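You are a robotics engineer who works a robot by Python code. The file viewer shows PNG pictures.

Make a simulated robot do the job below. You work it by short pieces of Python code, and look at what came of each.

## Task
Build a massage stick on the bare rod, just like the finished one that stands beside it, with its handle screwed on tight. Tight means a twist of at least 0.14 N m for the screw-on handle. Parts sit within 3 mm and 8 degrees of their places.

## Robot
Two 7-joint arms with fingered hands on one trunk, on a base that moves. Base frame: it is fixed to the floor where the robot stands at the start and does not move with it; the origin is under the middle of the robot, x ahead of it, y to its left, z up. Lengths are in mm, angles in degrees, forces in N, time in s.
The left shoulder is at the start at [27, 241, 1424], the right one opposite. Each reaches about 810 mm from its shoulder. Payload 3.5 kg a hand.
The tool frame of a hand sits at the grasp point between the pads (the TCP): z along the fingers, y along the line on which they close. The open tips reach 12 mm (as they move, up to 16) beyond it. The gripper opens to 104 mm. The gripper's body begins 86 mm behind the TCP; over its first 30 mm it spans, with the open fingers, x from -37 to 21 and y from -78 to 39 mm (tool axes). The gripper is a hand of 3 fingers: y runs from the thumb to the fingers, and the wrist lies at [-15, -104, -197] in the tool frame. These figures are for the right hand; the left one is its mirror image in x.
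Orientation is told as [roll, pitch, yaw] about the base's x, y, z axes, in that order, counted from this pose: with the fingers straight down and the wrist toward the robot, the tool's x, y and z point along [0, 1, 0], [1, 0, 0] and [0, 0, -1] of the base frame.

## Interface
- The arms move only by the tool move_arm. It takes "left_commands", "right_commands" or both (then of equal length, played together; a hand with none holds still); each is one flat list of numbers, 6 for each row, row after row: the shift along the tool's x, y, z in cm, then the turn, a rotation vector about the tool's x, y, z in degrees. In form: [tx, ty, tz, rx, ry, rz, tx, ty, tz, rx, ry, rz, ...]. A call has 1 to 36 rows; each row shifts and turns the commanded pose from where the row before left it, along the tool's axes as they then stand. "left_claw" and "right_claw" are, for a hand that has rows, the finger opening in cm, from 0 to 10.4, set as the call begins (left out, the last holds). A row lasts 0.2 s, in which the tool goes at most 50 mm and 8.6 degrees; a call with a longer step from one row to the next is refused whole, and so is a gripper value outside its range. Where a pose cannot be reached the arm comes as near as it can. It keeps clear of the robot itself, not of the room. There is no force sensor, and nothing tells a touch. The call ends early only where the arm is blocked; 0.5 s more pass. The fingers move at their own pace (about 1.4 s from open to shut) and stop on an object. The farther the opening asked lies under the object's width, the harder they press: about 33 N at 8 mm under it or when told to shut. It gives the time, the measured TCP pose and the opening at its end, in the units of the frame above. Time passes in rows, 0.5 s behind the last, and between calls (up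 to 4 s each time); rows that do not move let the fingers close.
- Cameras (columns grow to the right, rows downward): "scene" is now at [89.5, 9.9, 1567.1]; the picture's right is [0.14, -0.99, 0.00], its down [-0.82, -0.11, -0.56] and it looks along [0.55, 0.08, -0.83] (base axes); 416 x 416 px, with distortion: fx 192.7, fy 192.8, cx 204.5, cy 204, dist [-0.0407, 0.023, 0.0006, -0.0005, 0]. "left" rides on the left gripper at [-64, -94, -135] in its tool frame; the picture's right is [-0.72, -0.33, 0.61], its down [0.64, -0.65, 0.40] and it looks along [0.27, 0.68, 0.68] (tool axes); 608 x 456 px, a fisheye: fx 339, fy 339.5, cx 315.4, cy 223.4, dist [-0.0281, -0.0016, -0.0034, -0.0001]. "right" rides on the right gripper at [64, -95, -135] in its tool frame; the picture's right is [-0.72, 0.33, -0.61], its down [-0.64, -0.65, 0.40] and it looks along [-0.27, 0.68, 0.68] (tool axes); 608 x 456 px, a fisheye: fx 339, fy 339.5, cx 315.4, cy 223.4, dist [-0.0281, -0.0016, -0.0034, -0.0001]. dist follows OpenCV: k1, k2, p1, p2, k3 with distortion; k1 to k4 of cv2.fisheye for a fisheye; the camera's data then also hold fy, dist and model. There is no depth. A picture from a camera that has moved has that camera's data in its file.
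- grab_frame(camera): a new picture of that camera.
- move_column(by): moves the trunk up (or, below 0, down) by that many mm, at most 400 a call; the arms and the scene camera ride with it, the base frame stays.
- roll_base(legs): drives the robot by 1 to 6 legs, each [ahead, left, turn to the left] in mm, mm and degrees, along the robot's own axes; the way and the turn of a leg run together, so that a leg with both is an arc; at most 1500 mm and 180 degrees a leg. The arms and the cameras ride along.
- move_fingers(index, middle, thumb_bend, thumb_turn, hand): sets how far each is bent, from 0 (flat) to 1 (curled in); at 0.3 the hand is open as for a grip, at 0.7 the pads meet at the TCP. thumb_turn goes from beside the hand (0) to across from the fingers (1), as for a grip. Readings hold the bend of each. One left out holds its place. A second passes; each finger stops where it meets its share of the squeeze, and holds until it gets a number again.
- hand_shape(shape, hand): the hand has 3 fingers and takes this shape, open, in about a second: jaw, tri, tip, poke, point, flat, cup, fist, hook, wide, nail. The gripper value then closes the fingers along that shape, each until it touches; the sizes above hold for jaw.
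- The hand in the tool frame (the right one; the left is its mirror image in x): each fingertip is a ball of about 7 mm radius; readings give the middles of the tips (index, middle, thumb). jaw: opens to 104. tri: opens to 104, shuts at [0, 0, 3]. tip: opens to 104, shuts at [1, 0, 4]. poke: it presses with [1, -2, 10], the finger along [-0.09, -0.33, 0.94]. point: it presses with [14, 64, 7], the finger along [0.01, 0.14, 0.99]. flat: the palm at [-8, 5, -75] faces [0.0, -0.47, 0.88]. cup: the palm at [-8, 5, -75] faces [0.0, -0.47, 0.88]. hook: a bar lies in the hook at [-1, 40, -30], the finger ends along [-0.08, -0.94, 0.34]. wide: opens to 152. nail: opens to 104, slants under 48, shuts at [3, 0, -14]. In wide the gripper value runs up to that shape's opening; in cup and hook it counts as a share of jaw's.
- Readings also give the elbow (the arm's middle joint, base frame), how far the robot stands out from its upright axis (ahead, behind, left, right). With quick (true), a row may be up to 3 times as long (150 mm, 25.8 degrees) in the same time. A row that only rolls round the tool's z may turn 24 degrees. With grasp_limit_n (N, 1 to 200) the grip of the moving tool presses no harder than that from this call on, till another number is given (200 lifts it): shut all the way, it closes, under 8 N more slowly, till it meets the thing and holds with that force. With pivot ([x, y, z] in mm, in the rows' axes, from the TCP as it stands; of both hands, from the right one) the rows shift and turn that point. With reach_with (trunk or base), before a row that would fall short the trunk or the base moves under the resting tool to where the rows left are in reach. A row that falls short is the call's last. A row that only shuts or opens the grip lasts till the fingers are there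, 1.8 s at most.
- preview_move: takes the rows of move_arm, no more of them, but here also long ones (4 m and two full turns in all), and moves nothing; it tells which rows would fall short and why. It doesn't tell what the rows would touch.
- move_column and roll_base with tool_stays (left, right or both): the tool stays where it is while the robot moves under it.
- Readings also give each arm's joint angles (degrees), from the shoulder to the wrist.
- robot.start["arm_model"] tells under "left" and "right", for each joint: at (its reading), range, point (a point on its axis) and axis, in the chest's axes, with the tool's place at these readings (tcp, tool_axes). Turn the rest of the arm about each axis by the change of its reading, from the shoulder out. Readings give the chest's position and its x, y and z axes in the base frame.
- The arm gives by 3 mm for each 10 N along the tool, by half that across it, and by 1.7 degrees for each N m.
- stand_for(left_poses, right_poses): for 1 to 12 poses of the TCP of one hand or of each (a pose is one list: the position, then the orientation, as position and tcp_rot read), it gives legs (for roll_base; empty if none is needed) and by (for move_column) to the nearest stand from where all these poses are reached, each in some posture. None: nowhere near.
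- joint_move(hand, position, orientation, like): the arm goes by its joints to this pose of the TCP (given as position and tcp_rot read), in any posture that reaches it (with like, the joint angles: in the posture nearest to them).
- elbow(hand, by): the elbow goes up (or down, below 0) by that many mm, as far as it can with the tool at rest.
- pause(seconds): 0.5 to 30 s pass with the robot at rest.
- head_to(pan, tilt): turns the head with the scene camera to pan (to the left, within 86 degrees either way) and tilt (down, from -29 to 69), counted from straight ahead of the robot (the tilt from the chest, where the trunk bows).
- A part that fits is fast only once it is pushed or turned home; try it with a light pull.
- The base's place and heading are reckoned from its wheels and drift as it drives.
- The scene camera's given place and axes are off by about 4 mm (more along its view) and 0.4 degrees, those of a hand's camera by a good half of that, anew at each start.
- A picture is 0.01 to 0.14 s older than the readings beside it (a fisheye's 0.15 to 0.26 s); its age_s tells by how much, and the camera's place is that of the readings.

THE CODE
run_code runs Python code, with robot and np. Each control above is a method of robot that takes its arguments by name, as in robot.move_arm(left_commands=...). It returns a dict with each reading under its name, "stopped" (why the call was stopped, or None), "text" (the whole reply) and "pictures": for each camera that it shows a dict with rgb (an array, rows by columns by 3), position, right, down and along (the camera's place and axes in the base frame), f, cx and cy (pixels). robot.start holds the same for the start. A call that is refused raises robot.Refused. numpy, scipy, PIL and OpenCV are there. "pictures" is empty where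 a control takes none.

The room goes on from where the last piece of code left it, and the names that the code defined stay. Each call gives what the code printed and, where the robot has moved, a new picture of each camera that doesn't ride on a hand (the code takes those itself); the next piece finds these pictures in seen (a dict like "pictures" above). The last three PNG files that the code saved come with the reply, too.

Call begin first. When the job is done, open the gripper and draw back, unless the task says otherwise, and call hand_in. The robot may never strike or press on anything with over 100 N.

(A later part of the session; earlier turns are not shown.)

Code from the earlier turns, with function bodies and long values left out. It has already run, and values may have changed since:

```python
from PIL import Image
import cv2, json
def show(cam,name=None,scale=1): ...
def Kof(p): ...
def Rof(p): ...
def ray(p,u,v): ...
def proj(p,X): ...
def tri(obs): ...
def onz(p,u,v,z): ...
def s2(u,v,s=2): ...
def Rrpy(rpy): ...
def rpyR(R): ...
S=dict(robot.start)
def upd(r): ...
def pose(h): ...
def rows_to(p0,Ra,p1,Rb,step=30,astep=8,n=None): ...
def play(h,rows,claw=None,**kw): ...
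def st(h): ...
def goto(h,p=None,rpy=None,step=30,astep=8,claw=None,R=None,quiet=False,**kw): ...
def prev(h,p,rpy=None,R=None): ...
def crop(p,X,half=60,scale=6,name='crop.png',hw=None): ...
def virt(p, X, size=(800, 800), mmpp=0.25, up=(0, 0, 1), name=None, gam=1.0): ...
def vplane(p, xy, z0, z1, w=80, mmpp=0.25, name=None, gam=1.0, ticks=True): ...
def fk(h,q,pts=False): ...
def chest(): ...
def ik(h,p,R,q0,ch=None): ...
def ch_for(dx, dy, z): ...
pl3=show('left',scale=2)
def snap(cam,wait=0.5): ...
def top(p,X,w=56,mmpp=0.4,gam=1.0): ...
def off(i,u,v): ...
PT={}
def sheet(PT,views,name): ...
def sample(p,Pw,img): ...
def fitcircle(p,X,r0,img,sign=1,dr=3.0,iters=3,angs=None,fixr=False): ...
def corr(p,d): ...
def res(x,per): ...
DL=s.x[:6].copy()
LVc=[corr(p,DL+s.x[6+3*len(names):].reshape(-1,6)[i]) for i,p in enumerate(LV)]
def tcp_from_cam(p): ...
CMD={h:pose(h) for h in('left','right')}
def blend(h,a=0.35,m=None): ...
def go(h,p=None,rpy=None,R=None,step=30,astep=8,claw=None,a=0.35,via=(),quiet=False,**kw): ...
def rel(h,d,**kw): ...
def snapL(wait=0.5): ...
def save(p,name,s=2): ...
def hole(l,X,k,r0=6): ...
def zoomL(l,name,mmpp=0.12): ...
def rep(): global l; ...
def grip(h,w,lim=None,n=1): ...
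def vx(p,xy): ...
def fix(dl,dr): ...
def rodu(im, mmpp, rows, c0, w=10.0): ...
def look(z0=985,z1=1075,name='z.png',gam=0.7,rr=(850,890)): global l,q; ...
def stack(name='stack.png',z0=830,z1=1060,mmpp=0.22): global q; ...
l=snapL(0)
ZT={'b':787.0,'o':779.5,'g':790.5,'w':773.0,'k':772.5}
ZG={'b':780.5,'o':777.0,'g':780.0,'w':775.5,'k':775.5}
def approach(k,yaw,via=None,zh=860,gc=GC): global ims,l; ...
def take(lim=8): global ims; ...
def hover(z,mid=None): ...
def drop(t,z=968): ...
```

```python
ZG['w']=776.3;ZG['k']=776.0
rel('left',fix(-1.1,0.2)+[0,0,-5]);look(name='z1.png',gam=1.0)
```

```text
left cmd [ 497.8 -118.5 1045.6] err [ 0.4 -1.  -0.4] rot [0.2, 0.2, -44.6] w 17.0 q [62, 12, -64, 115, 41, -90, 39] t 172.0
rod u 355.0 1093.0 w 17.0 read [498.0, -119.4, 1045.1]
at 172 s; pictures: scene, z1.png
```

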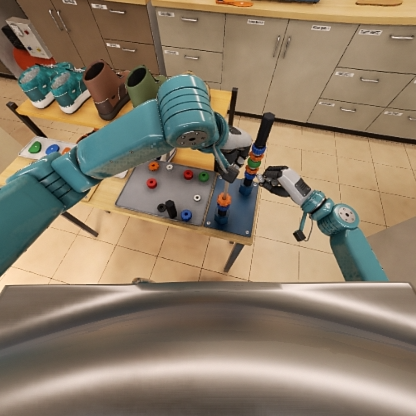

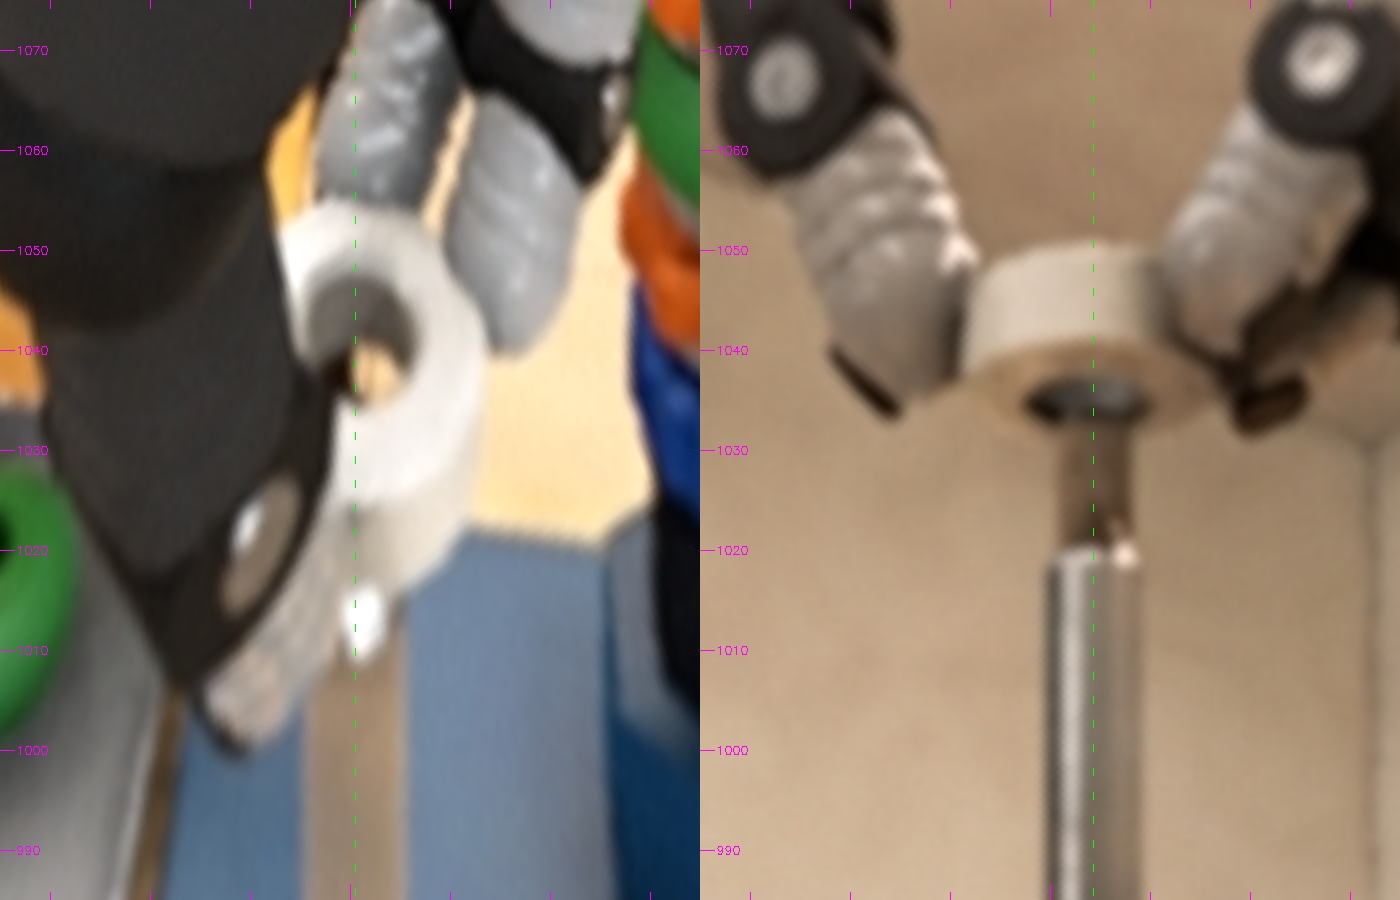

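```python
rel('left',fix(0.2,-0.5)+[0,0,-6],step=3,quiet=True)
rel('left',[0,0,-20],step=3);look(z0=960,z1=1050,name='z1.png',gam=1.0)
def topmap(p,z,x0=440,x1=860,y0=-260,y1=300,mmpp=0.6):
    H=int((x1-x0)/mmpp);W=int((y1-y0)/mmpp);uu,vv=np.meshgrid(np.arange(W),np.arange(H))
    Pp=np.stack([x1-vv*mmpp,y1-uu*mmpp,0*uu+z],-1);m=proj(p,Pp.reshape(-1,3)).reshape(H,W,2).astype(np.float32)
    im=np.ascontiguousarray(cv2.remap(p['rgb'],m[...,0],m[...,1],cv2.INTER_CUBIC))
    for x in range(int(np.ceil(x0/50))*50,x1,50): v=int((x1-x)/mmpp);cv2.line(im,(0,v),(W,v),(255,0,255),1);cv2.putText(im,str(x),(2,v-2),0,.45,(255,0,255),1)
    for y in range(int(np.ceil(y0/50))*50,y1,50): u=int((y1-y)/mmpp);cv2.line(im,(u,0),(u,H),(255,0,255),1);cv2.putText(im,str(y),(u+2,12),0,.45,(255,0,255),1)
    return im
cl=corr(pl3,DL)
print('shelf corner',tri([(LVc[0],*[383,93]),(LVc[3],*off(3,284,516)[1:]),(LVc[5],*off(5,1547,528)[1:]),(LVc[8],*off(8,1579,957)[1:])]))
print('post top',tri([(LVc[0],374,66),(LVc[3],*off(3,264,491)[1:]),(LVc[5],*off(5,1532,508)[1:]),(LVc[8],*off(8,1575,932)[1:])]))
Image.fromarray(np.vstack([topmap(LVc[1],770),topmap(LVc[1],905)])).save('map.png')
```

```text
left cmd [ 498.5 -118.4 1019.6] err [ 0.8 -0.3 -1.9] rot [0.2, 0.2, -44.6] w 17.0 q [60, 13, -66, 114, 38, -87, 38] t 175.1
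rod u 354.0 1092.0 w 17.0 read [499.1, -118.8, 1017.6]
shelf corner (array([721.5, -99.4, 889.7]), [4.8, 2.9, 4.6, 3.2])
post top (array([ 727.7, -113.5,  916.8]), [1.5, 0.7, 2.2, 0.5])
at 176 s; pictures: scene, z1.png, map.png
```

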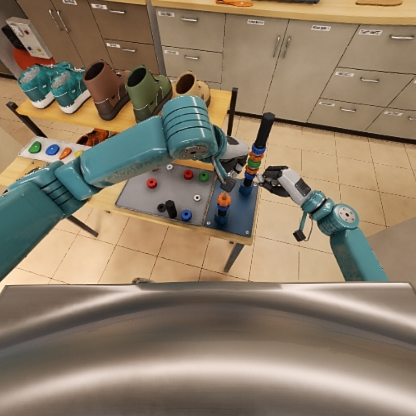

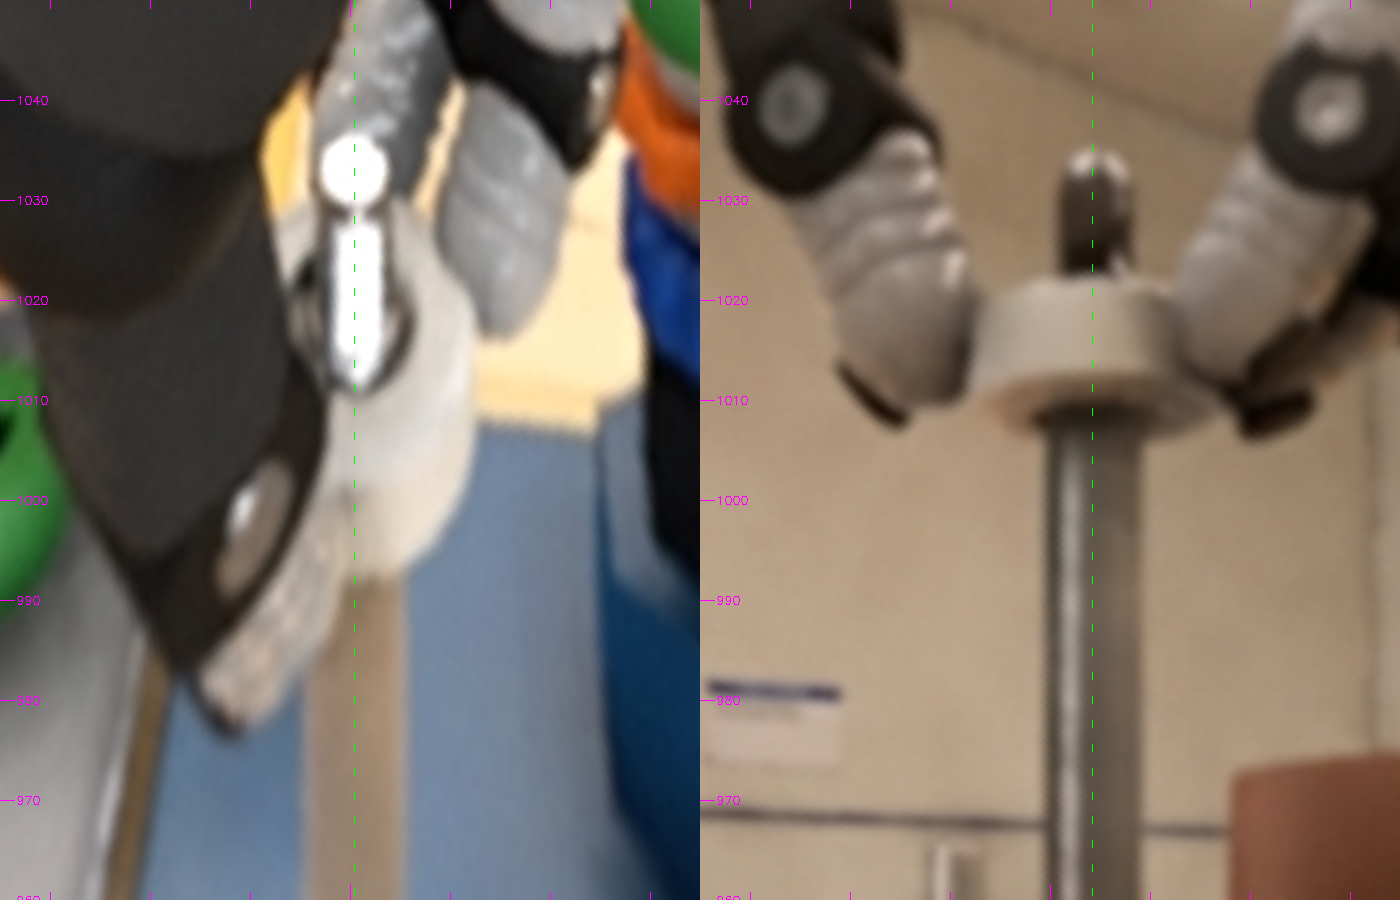

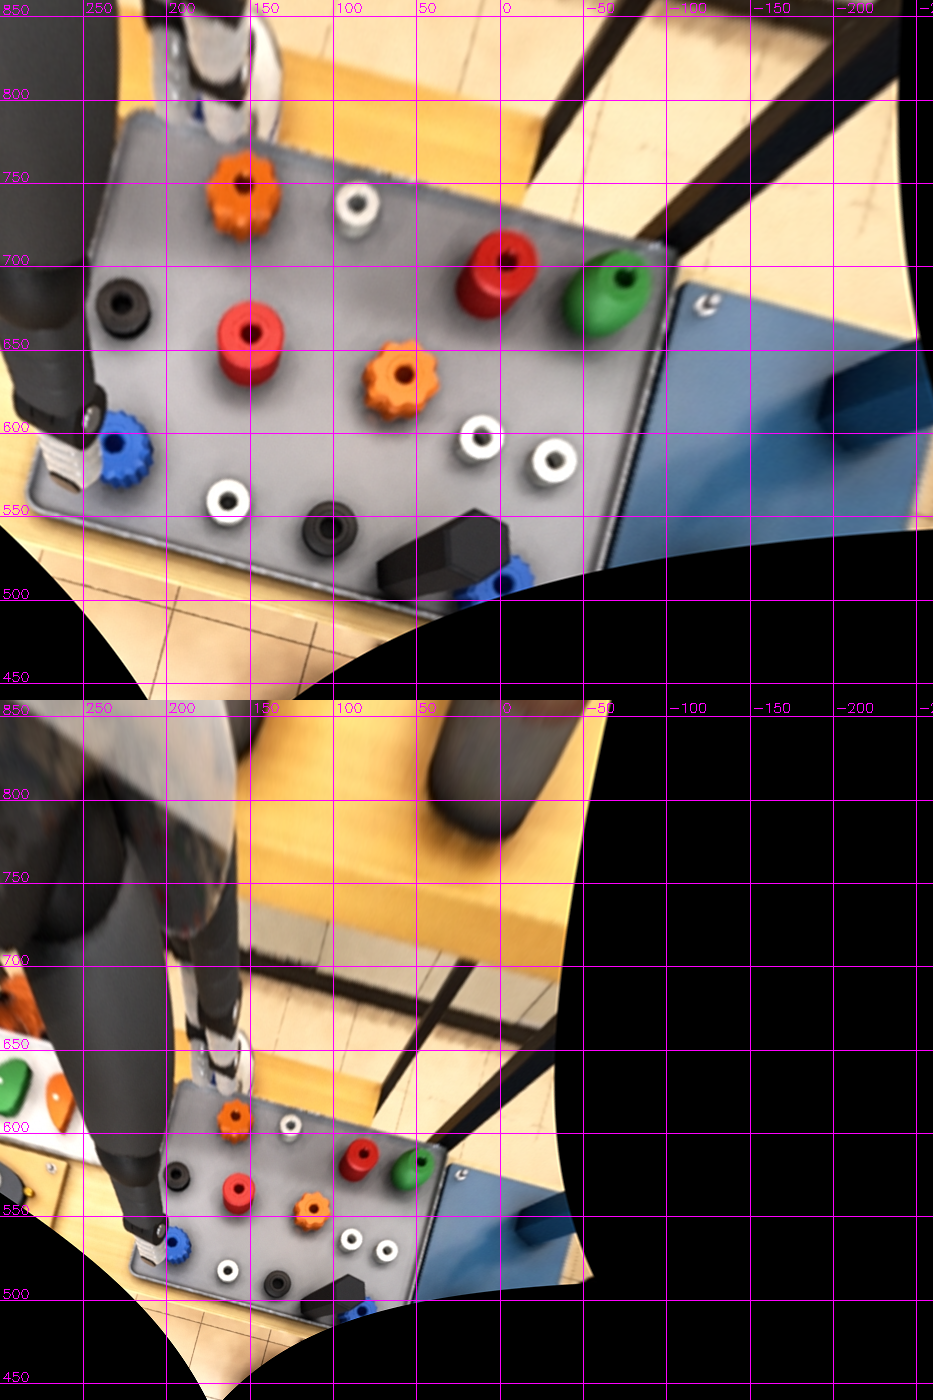

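```python
drop('w')
go('left',[610,60,1050],[0,0,-45],via=[([560,-10,1075],None)])
Image.fromarray(np.vstack([np.hstack([topmap(LVc[i],z,x0=680,x1=860,y0=-150,y1=220,mmpp=0.5) for z in(885,900)]) for i in(0,1,6,8)])).save('map.png')
```

```text
left cmd [ 498.5 -118.4  968. ] err [ 0.  -0.2 -1.2] rot [0.2, 0.2, -44.6] w 17.0 q [54, 14, -70, 111, 32, -80, 37] t 177.9
left cmd [ 498.5 -118.4 1075. ] err [ 0.5 -0.1 -0.4] rot [0.2, 0.2, -44.6] w 34.6 q [66, 10, -62, 115, 44, -94, 39] t 181.3
left cmd [ 610.   60. 1050.] err [-0.3 -0.9 -1.5] rot [0.2, 0.0, -44.9] w 34.6 q [60, 35, -48, 104, 60, -78, 8] t 183.9
at 184 s; pictures: scene, stack.png, map.png
```

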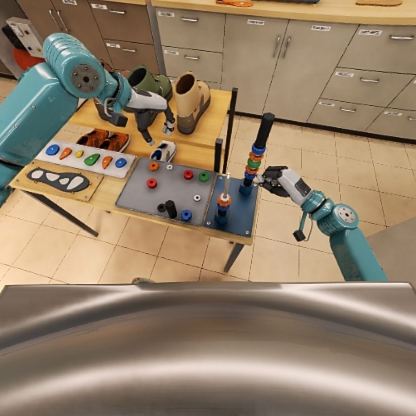

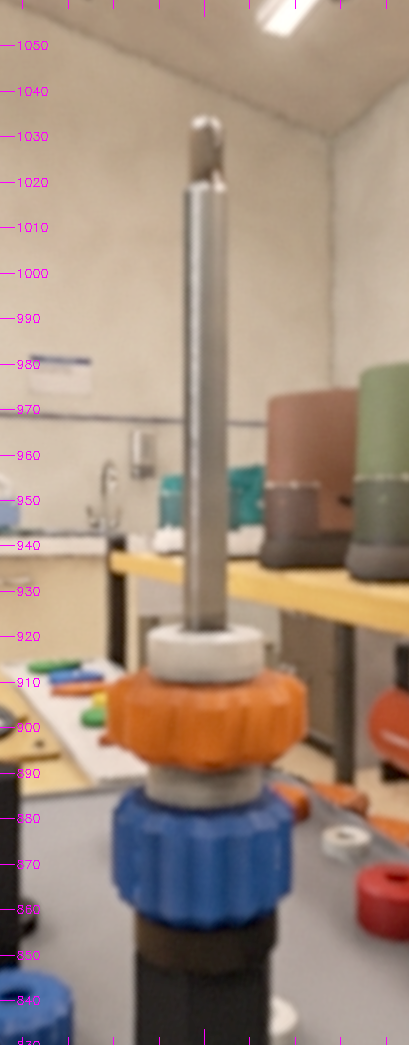

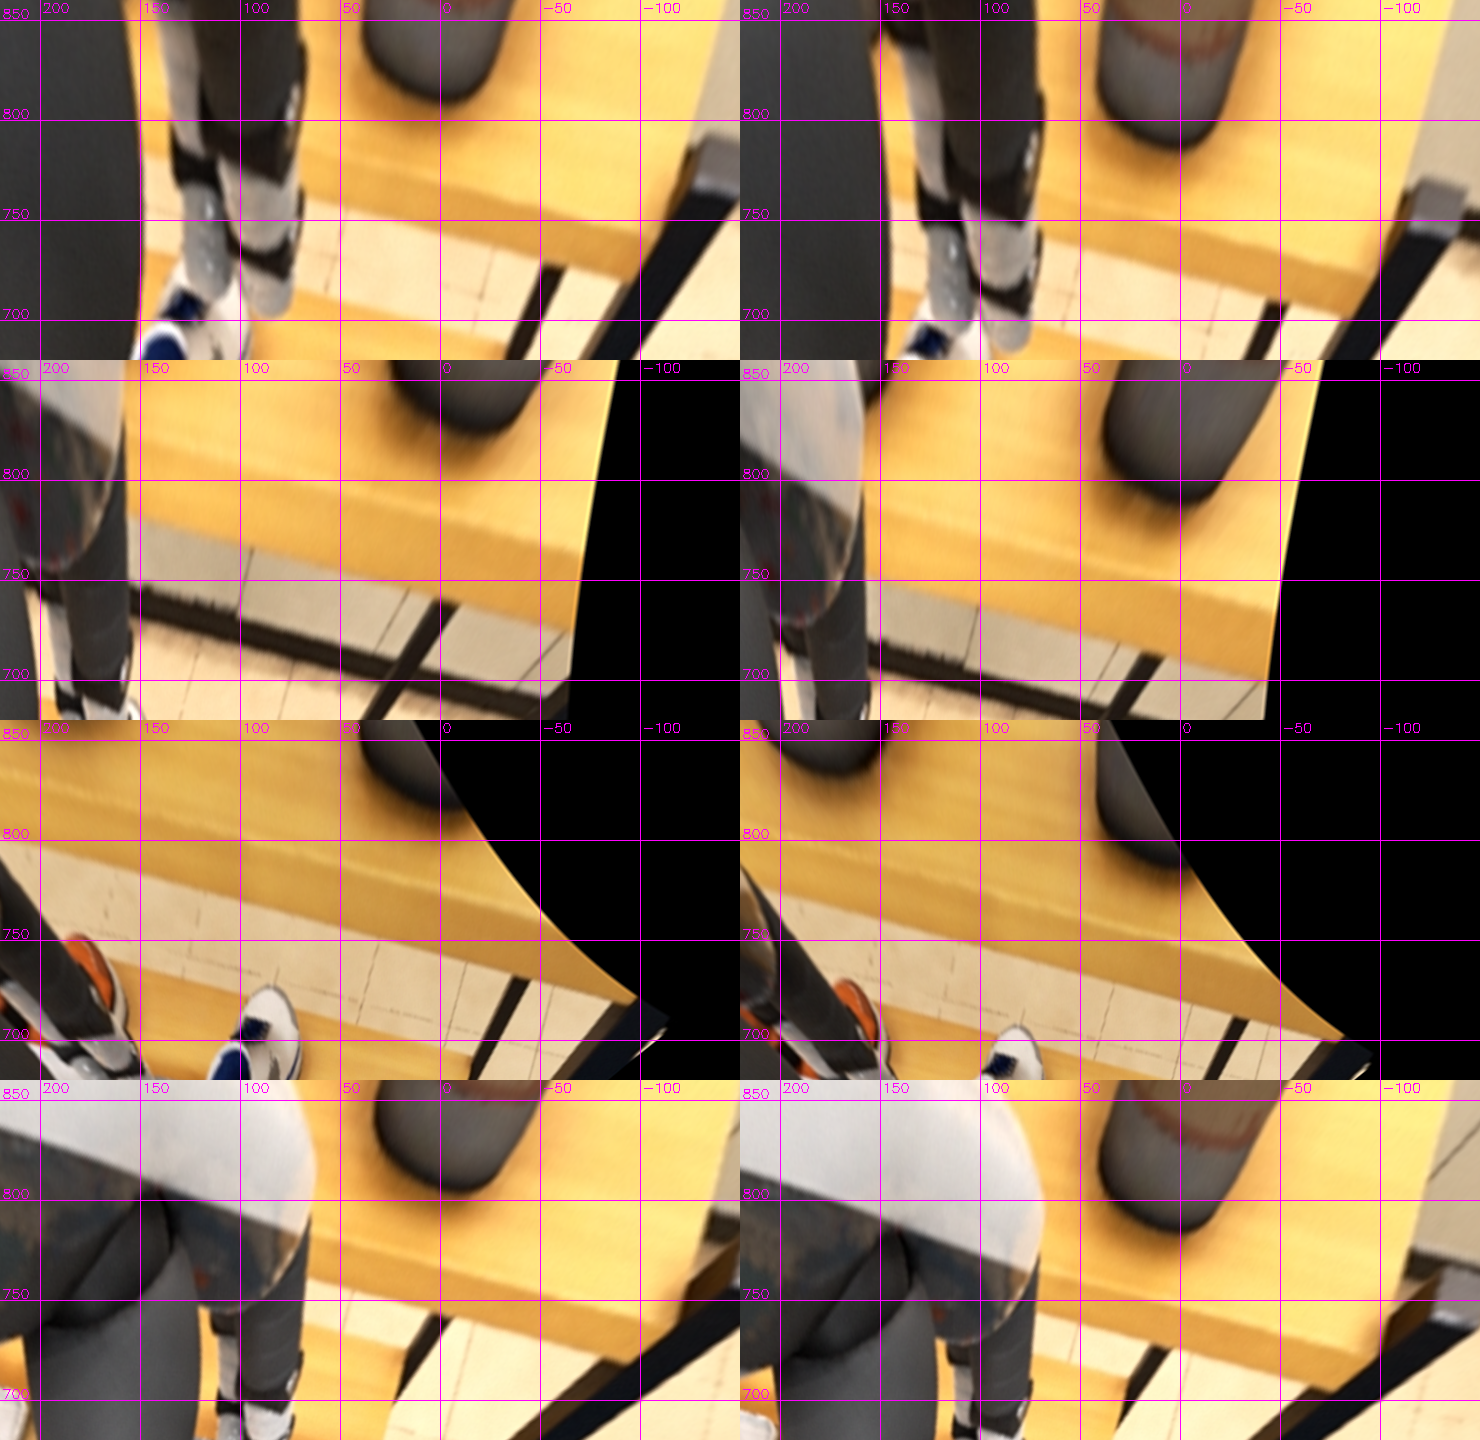

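```python
def column(by):
    r=upd(robot.move_column(by=by,tool_stays='right'))
    upd(robot.pause(seconds=0.5))
    for h in('left','right'): CMD[h]=pose(h);st(h)
    print(S['chest position'],S['right_elbow'],S['left_elbow'],S['stands out'])
for z in(1174,1124):
    for k,rpy in(('green',[5,0,-78]),('or2',[6,0,-80]),('w4',[12,0,-90])):
        qq,e=ik('left',np.r_[PT[k][:2],777],Rrpy(rpy),S['left_joint angles'],ch_for(100,-60,z));print(z,k,qq.round(),round(e,1))
    qq,e=ik('right',*pose('right'),S['right_joint angles'],ch_for(100,-60,z));print(z,'right',qq.round(),round(e,1))
column(-100)
```

```text
1174 green [ 60.   6. -54.  53.  68. -59. -52.] 0.0
1174 or2 [ 73.  11. -47.  11.  88. -67. -98.] 6.1
1174 w4 [ 68.   8. -39.  23.  77. -68. -99.] 0.0
1174 right [ -5.  40.  -6. 125. 110. -20. -70.] 0.0
1124 green [ 63.  10. -55.  64.  68. -65. -43.] 0.0
1124 or2 [ 70.  19. -39.  35.  78. -75. -83.] 0.0
1124 w4 [ 67.  16. -43.  45.  78. -73. -84.] 0.0
1124 right [ -2.  27.   6. 133.  86. -37. -44.] 0.0
left [609.1, 58.5, 949.4] [0.3, 0.0, -44.8] w 34.6 q [58.9, 34.8, -43.2, 111.2, 57.3, -82.4, 10.2] t 186.6
right [544.4, -217.5, 954.0] [-0.2, -58.0, 45.1] w 0.0 q [-6.4, 39.2, -4.6, 126.1, 111.0, -20.1, -71.6] t 186.6
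[153.6, -59.9, 1176.1] [138.2, -487.2, 936.3] [387.9, 339.1, 1021.5] [569.0, 240.0, 471.0, 504.0]
at 187 s; pictures: scene
```

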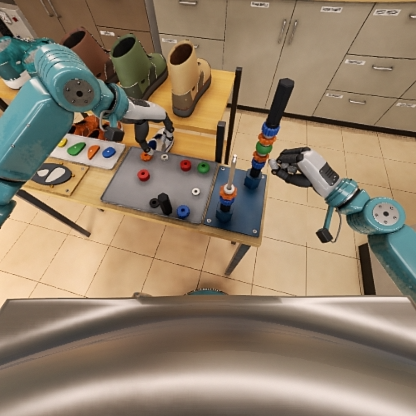

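```python
rp=[5,0,-78];R=Rrpy(rp)
go('left',[640,-40,930],rp,claw=5.4)
go('left',[648,-46,815],rp,step=15)
l=snapL();save(l,'left.png')
c,r,e=hole(l,np.r_[PT['green'][:2],790.5],'g',5.7);print(c,r,e)
c2=hole(l,np.r_[PT['red1'][:2],786],'r',5.7);print(c2)
print(seen['scene'].keys())
```

```text
left cmd [640. -40. 930.] err [0.  0.8 0. ] rot [5.1, 0.1, -78.2] w 52.3 q [67, 18, -51, 87, 68, -77, -28] t 188.1
left cmd [648. -46. 815.] err [ 0.7  1.1 -1.1] rot [5.0, 0.0, -78.1] w 52.3 q [58, 15, -54, 75, 64, -65, -38] t 190.2
[675.9155146  -52.84445474 790.5       ] 5.528248973986081 0.13521247551930918
(array([688.63681115,   9.23364536, 786.        ]), np.float64(5.726664558922234), np.float64(0.1797997238461595))
dict_keys(['position', 'right', 'down', 'along', 'f', 'cx', 'cy', 'fy', 'dist', 'model', 'age_s', 'rgb'])
at 191 s; pictures: scene, left.png
```

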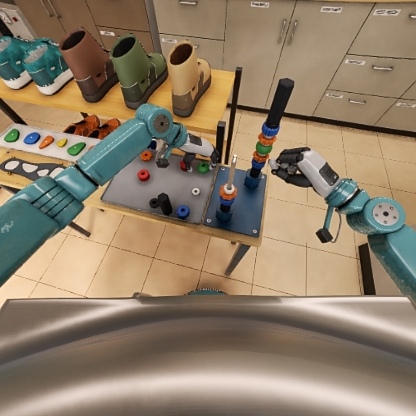

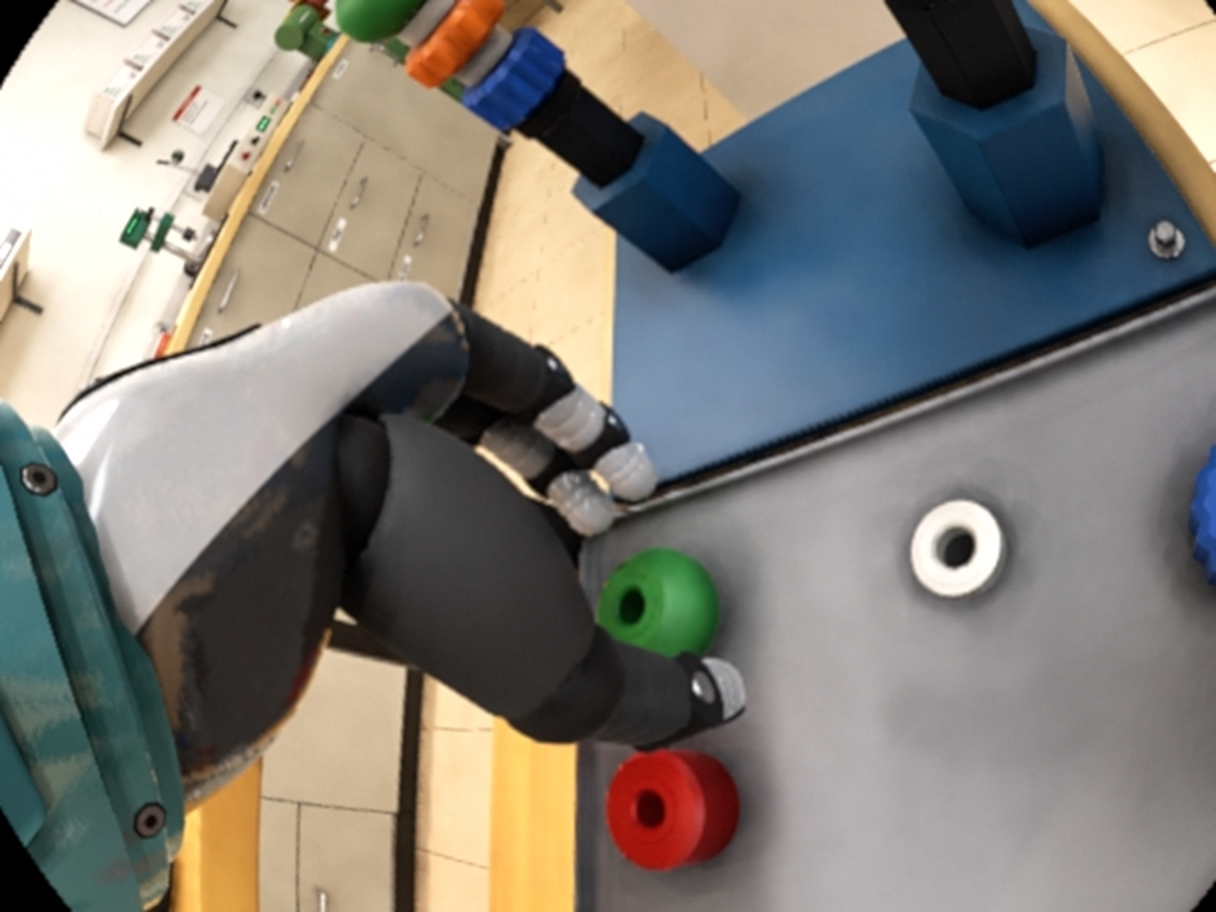

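```python
XG=np.array([675.8,-54.0,776.5]);PG=XG-R@[2,0.5,3.5];print(PG)
go('left',PG+[0,0,28],rp,step=8)
l=snapL();q=snap('right',0);sc=snap('scene',0)
c,r,e=hole(l,np.r_[XG[:2],790.5],'g',5.7);tt,Rt=tcp_from_cam(l['raw']);print(c,r,e,tt)
save(l,'left.png');virt(q,[700,-70,850],size=(900,900),mmpp=0.3,name='z.png');virt(sc,[700,-70,850],size=(800,800),mmpp=0.4,name='z1.png')
```

```text
[673.44881411 -53.98858969 779.81236996]
left cmd [673.4 -54.  807.8] err [ 0.5 -0.2  0.7] rot [5.0, 0.0, -78.1] w 52.3 q [61, 10, -54, 64, 66, -63, -44] t 191.9
[676.20908607 -53.81267458 790.5       ] 5.644329892677541 0.09900278632248805 [674.67824794 -54.52950723 808.24704451]
at 192 s; pictures: scene, left.png, z.png, z1.png
```

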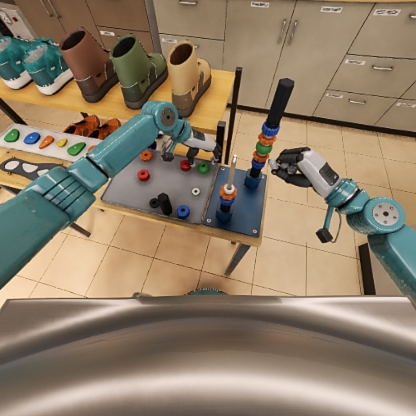

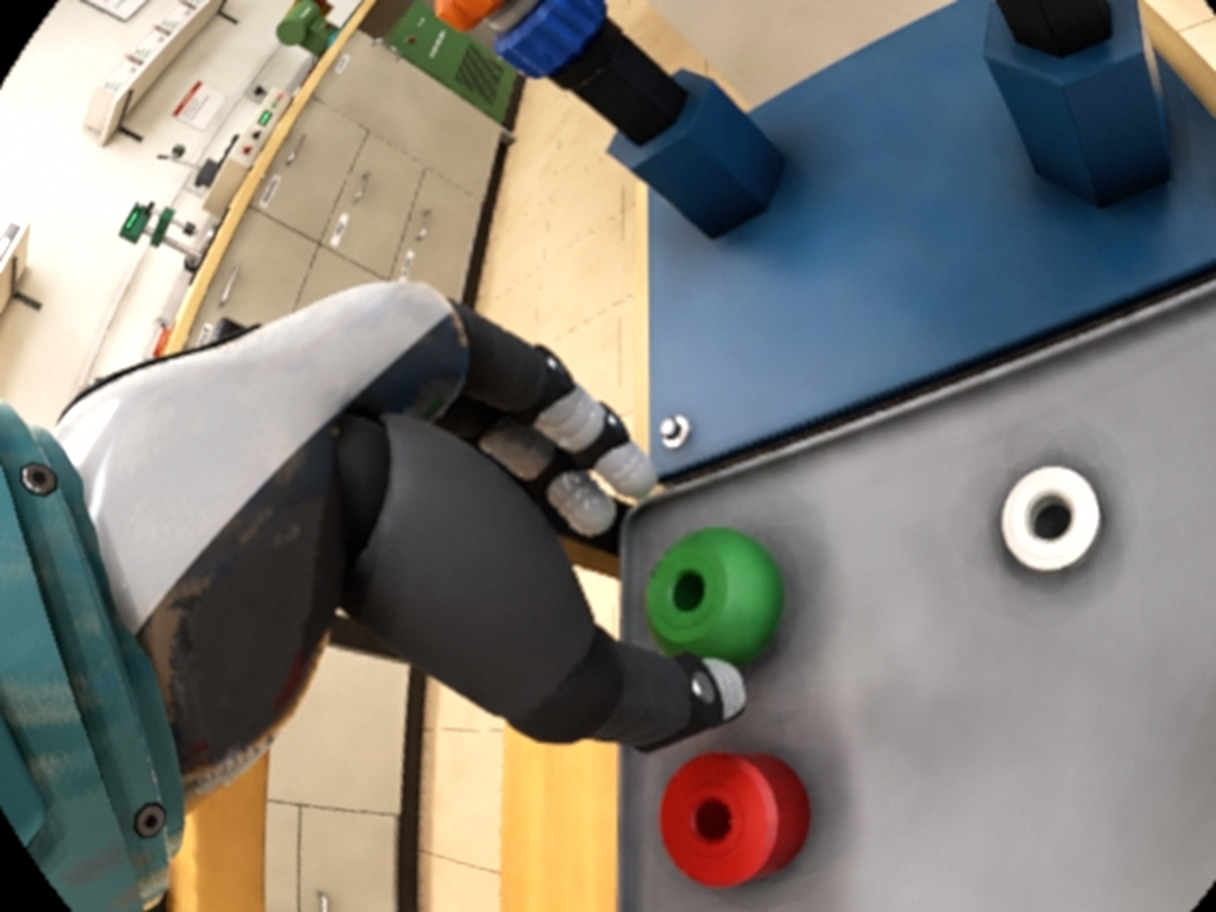

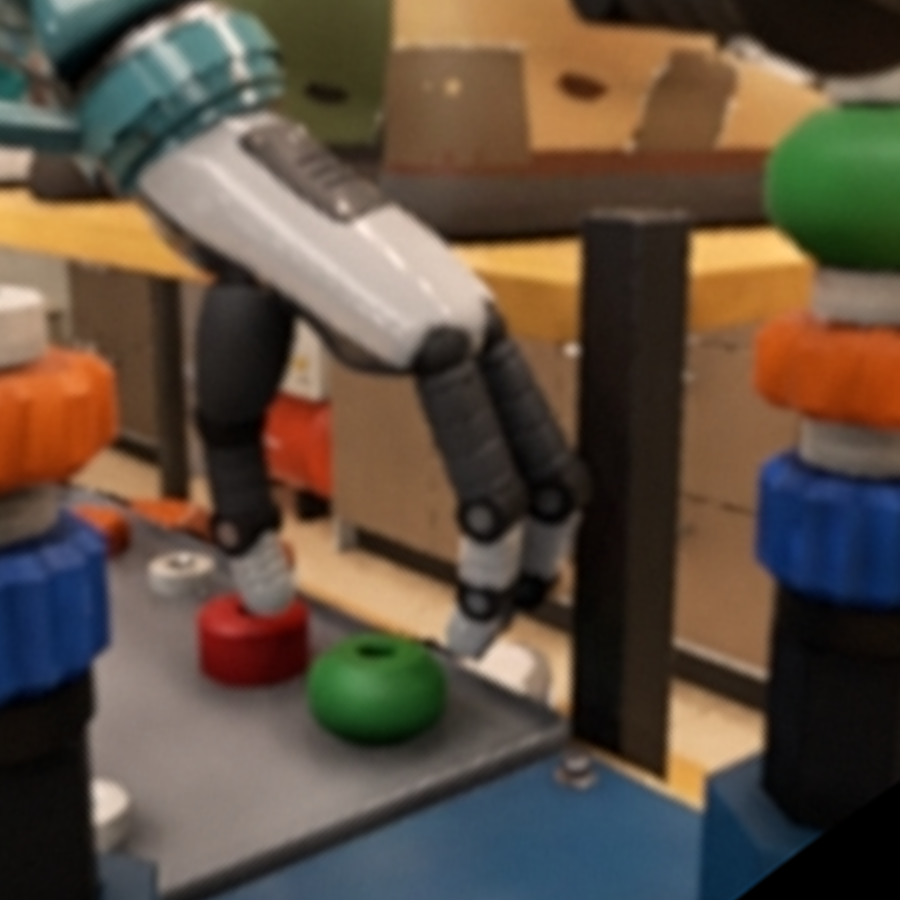

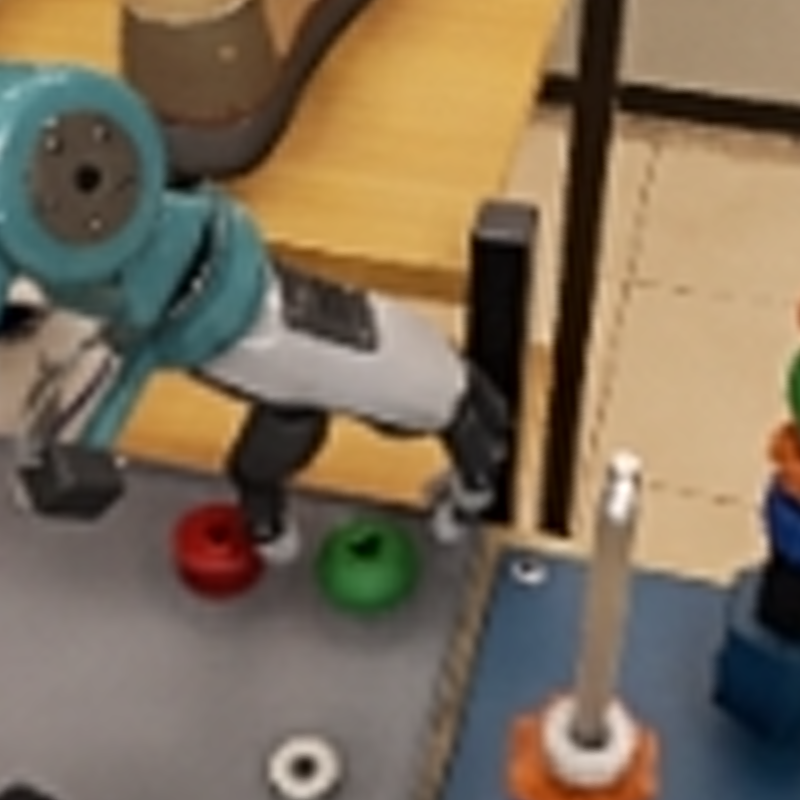

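```python
rel('left',[-0.5,0.3,-14],step=4);ims=[];rep()
rel('left',[0,0,780-CMD['left'][0][2]],step=4);rep();q=snap('right',0)
Image.fromarray(np.hstack(ims)).save('z.png');virt(q,[690,-70,820],size=(900,900),mmpp=0.2,name='z1.png')
```

```text
left cmd [673.1 -53.8 794.1] err [-0.9 -0.4  0.3] rot [5.0, 0.0, -78.0] w 52.3 q [60, 10, -54, 62, 66, -62, -46] t 193.4
cmd [673.1 -53.8 794.1] read [672.1, -54.5, 794.5] cam [672.2 -53.8 793.5] [[-6.8, 35.0, 4.2], [11.9, 33.0, 3.7], [0.4, -35.3, 2.7]] [0.49, 0.49, 0.5, 1.0] 52.3
left cmd [673.1 -53.8 780. ] err [ 1.1 -0.9  0.8] rot [5.0, 0.0, -78.1] w 52.3 q [60, 9, -54, 60, 66, -60, -48] t 195.1
cmd [673.1 -53.8 780. ] read [674.2, -54.7, 780.7] cam [673.5 -55.2 779.8] [[-6.8, 35.0, 4.2], [11.9, 33.0, 3.7], [0.4, -35.3, 2.7]] [0.49, 0.49, 0.5, 1.0] 52.3
at 196 s; pictures: scene, z.png, z1.png
```

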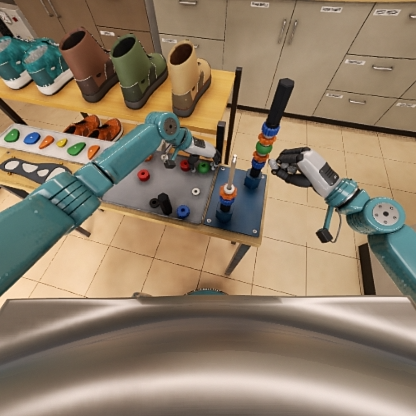

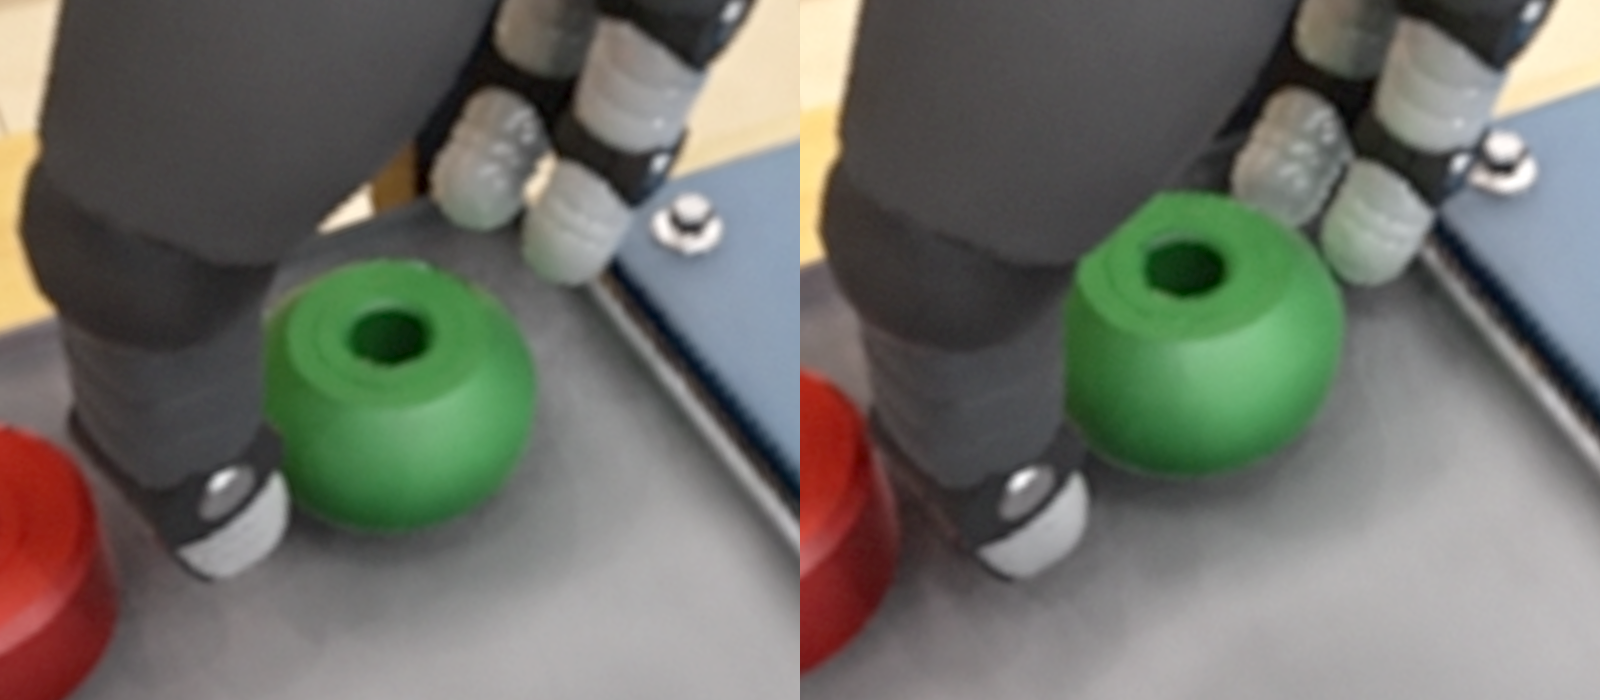

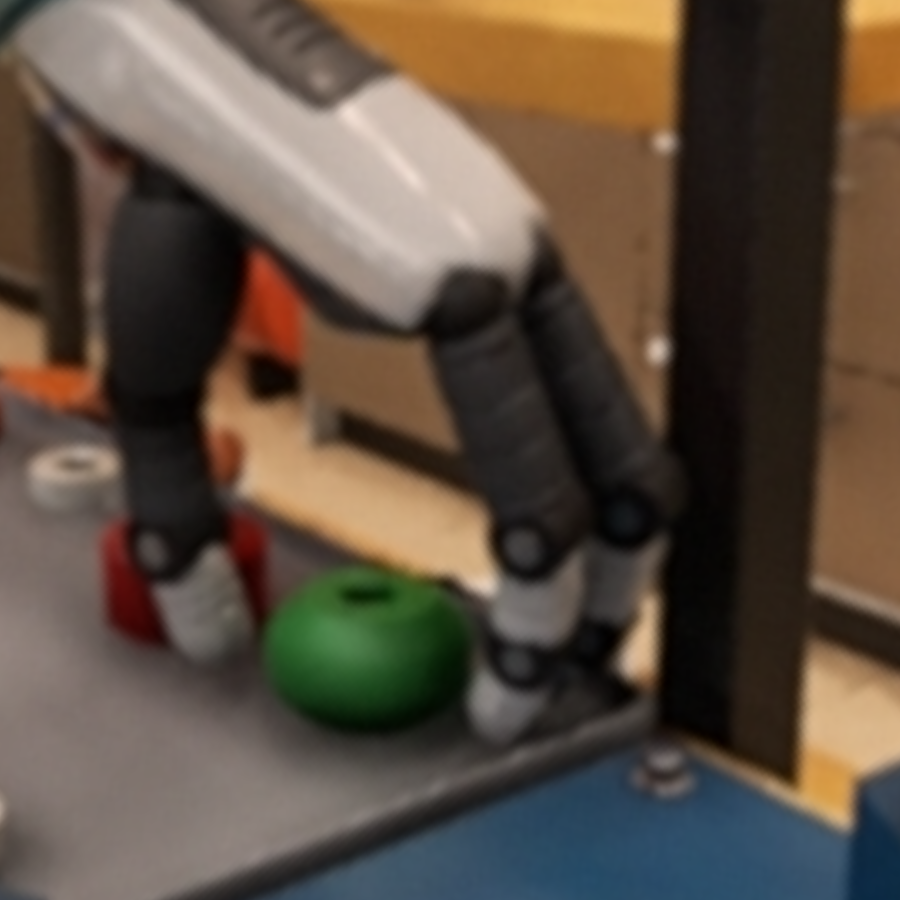

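```python
ims=[];grip('left',0,10);rep();rel('left',[-4,1,32],step=8);rep();Image.fromarray(np.hstack(ims)).save('z.png')
q=snap('right',0);virt(q,[680,-60,820],size=(900,900),mmpp=0.2,name='z1.png')
```

```text
cmd [673.1 -53.8 780. ] read [674.2, -54.6, 780.7] cam [673.6 -55.1 779.7] [[-6.3, 25.3, 3.8], [10.9, 26.0, 4.1], [-0.1, -26.6, 3.4]] [0.56, 0.56, 0.56, 1.0] 36.3
left cmd [669.1 -52.8 812. ] err [ 0.7 -0.7  0.3] rot [5.1, 0.0, -78.0] w 36.3 q [61, 11, -54, 66, 65, -64, -43] t 198.9
cmd [669.1 -52.8 812. ] read [669.8, -53.6, 812.3] cam [670.3 -52.1 812. ] [[-6.3, 25.3, 3.8], [10.9, 26.0, 4.1], [-0.1, -26.6, 3.4]] [0.56, 0.56, 0.56, 1.0] 36.3
at 199 s; pictures: scene, z.png, z1.png
```

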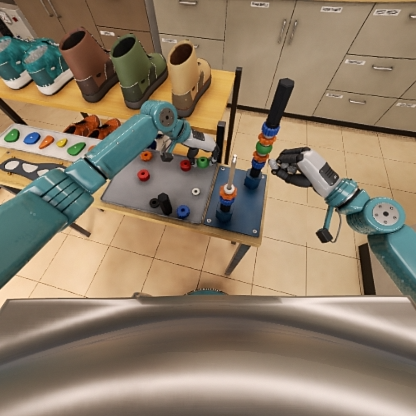

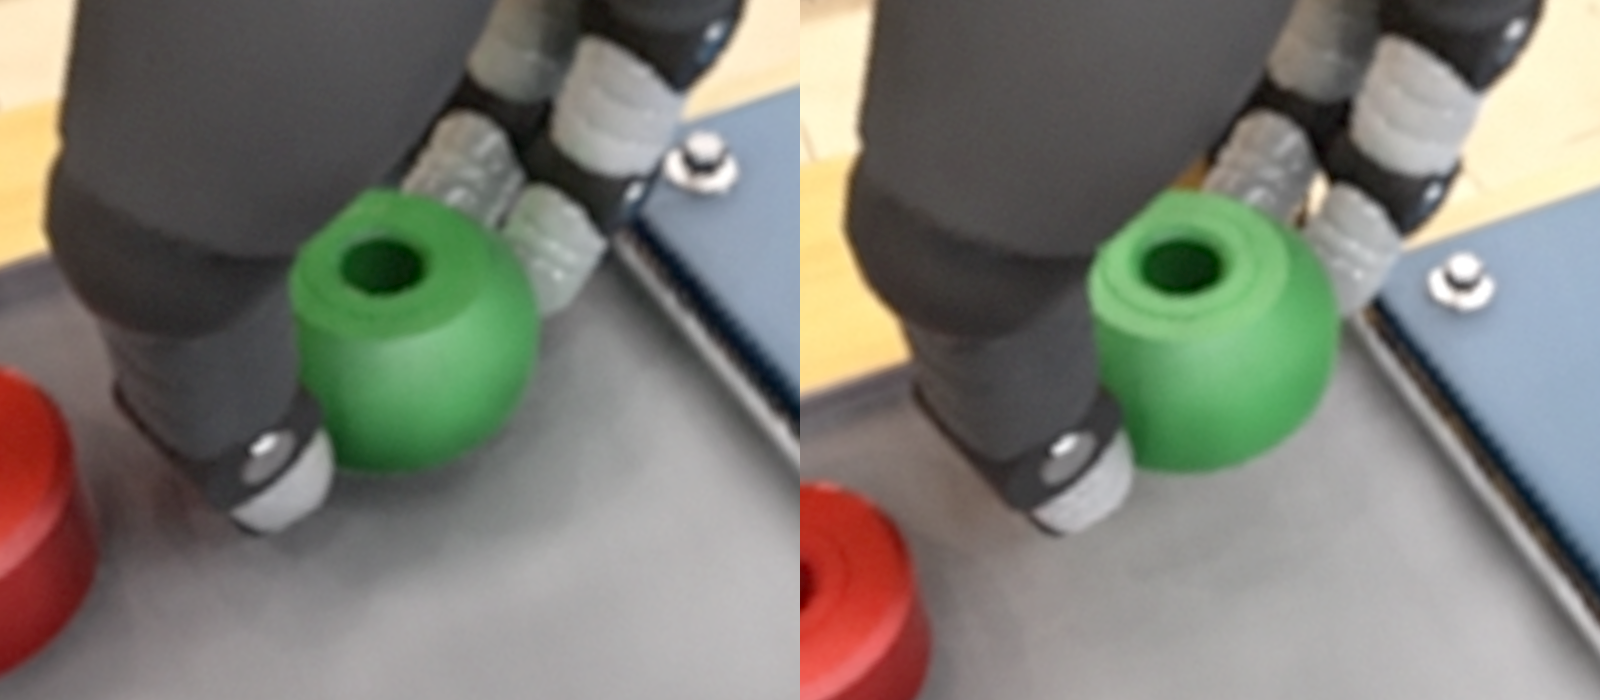

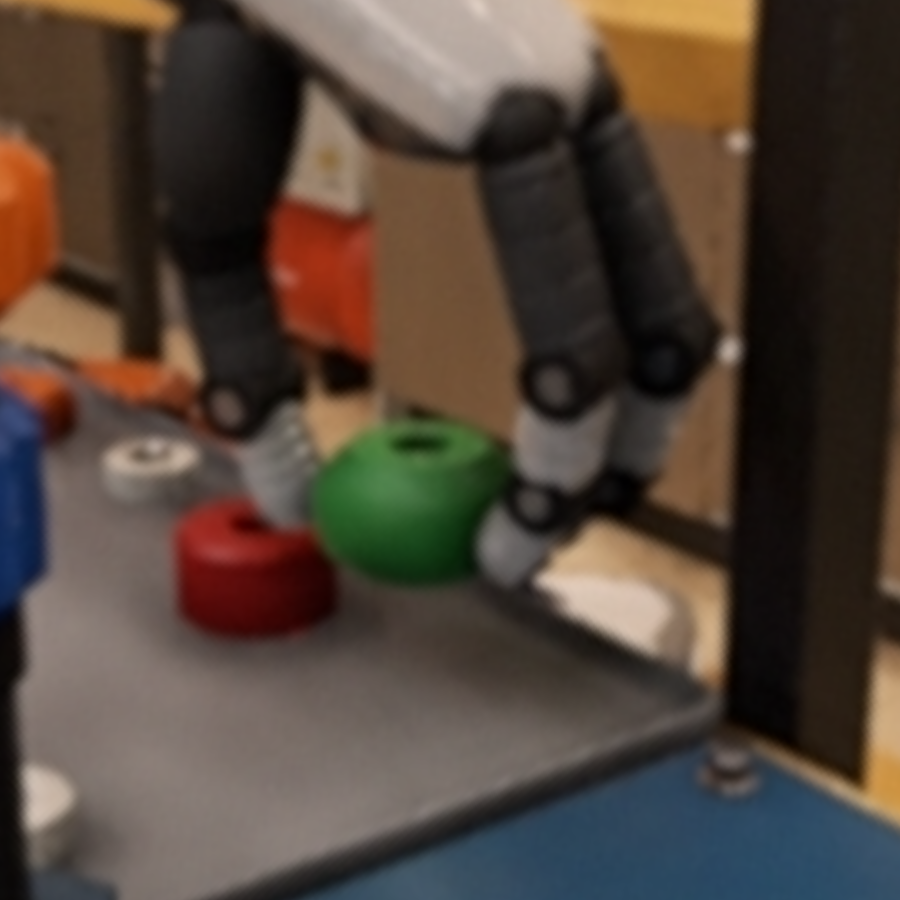

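```python
go('left',[600,20,1078],[5,0,-45],via=[([640,-25,850],None),([615,20,950],[5,0,-55])],step=25)
prev('left',[498,-118,1078],[5,0,-45])
prev('left',[498,-118,968],[5,0,-45])
```

```text
left cmd [ 600.   20. 1078.] err [ 1.6  0.8 -1. ] rot [4.9, 0.0, -45.0] w 36.9 q [77, 24, -41, 111, 60, -101, 18] t 202.6
every row is in reach
left fingertips at the last pose, as now bent (base frame): [[511.0, -140.0, 1075.0], [523.0, -128.0, 1076.0], [479.0, -99.0, 1076.0]]
every row is in reach
left fingertips at the last pose, as now bent (base frame): [[510.0, -140.0, 964.0], [522.0, -128.0, 966.0], [478.0, -99.0, 966.0]]
at 203 s; pictures: scene
```

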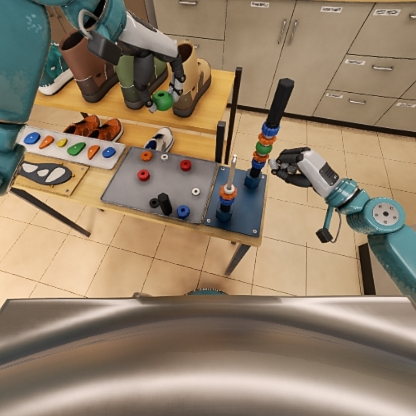

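```python
go('left',[497.5,-118.5,1058],[5,0,-45],via=[([503,-108,1078],None)],step=20);look(name='z1.png',gam=0.8)
```

```text
left cmd [ 497.5 -118.5 1058. ] err [-0.5  0.1  1.3] rot [5.0, -0.1, -45.0] w 36.9 q [94, 11, -68, 118, 62, -94, 54] t 205.2
rod u 361.0 1093.0 w 36.9 read [497.4, -119.2, 1058.0]
at 206 s; pictures: scene, z1.png
```

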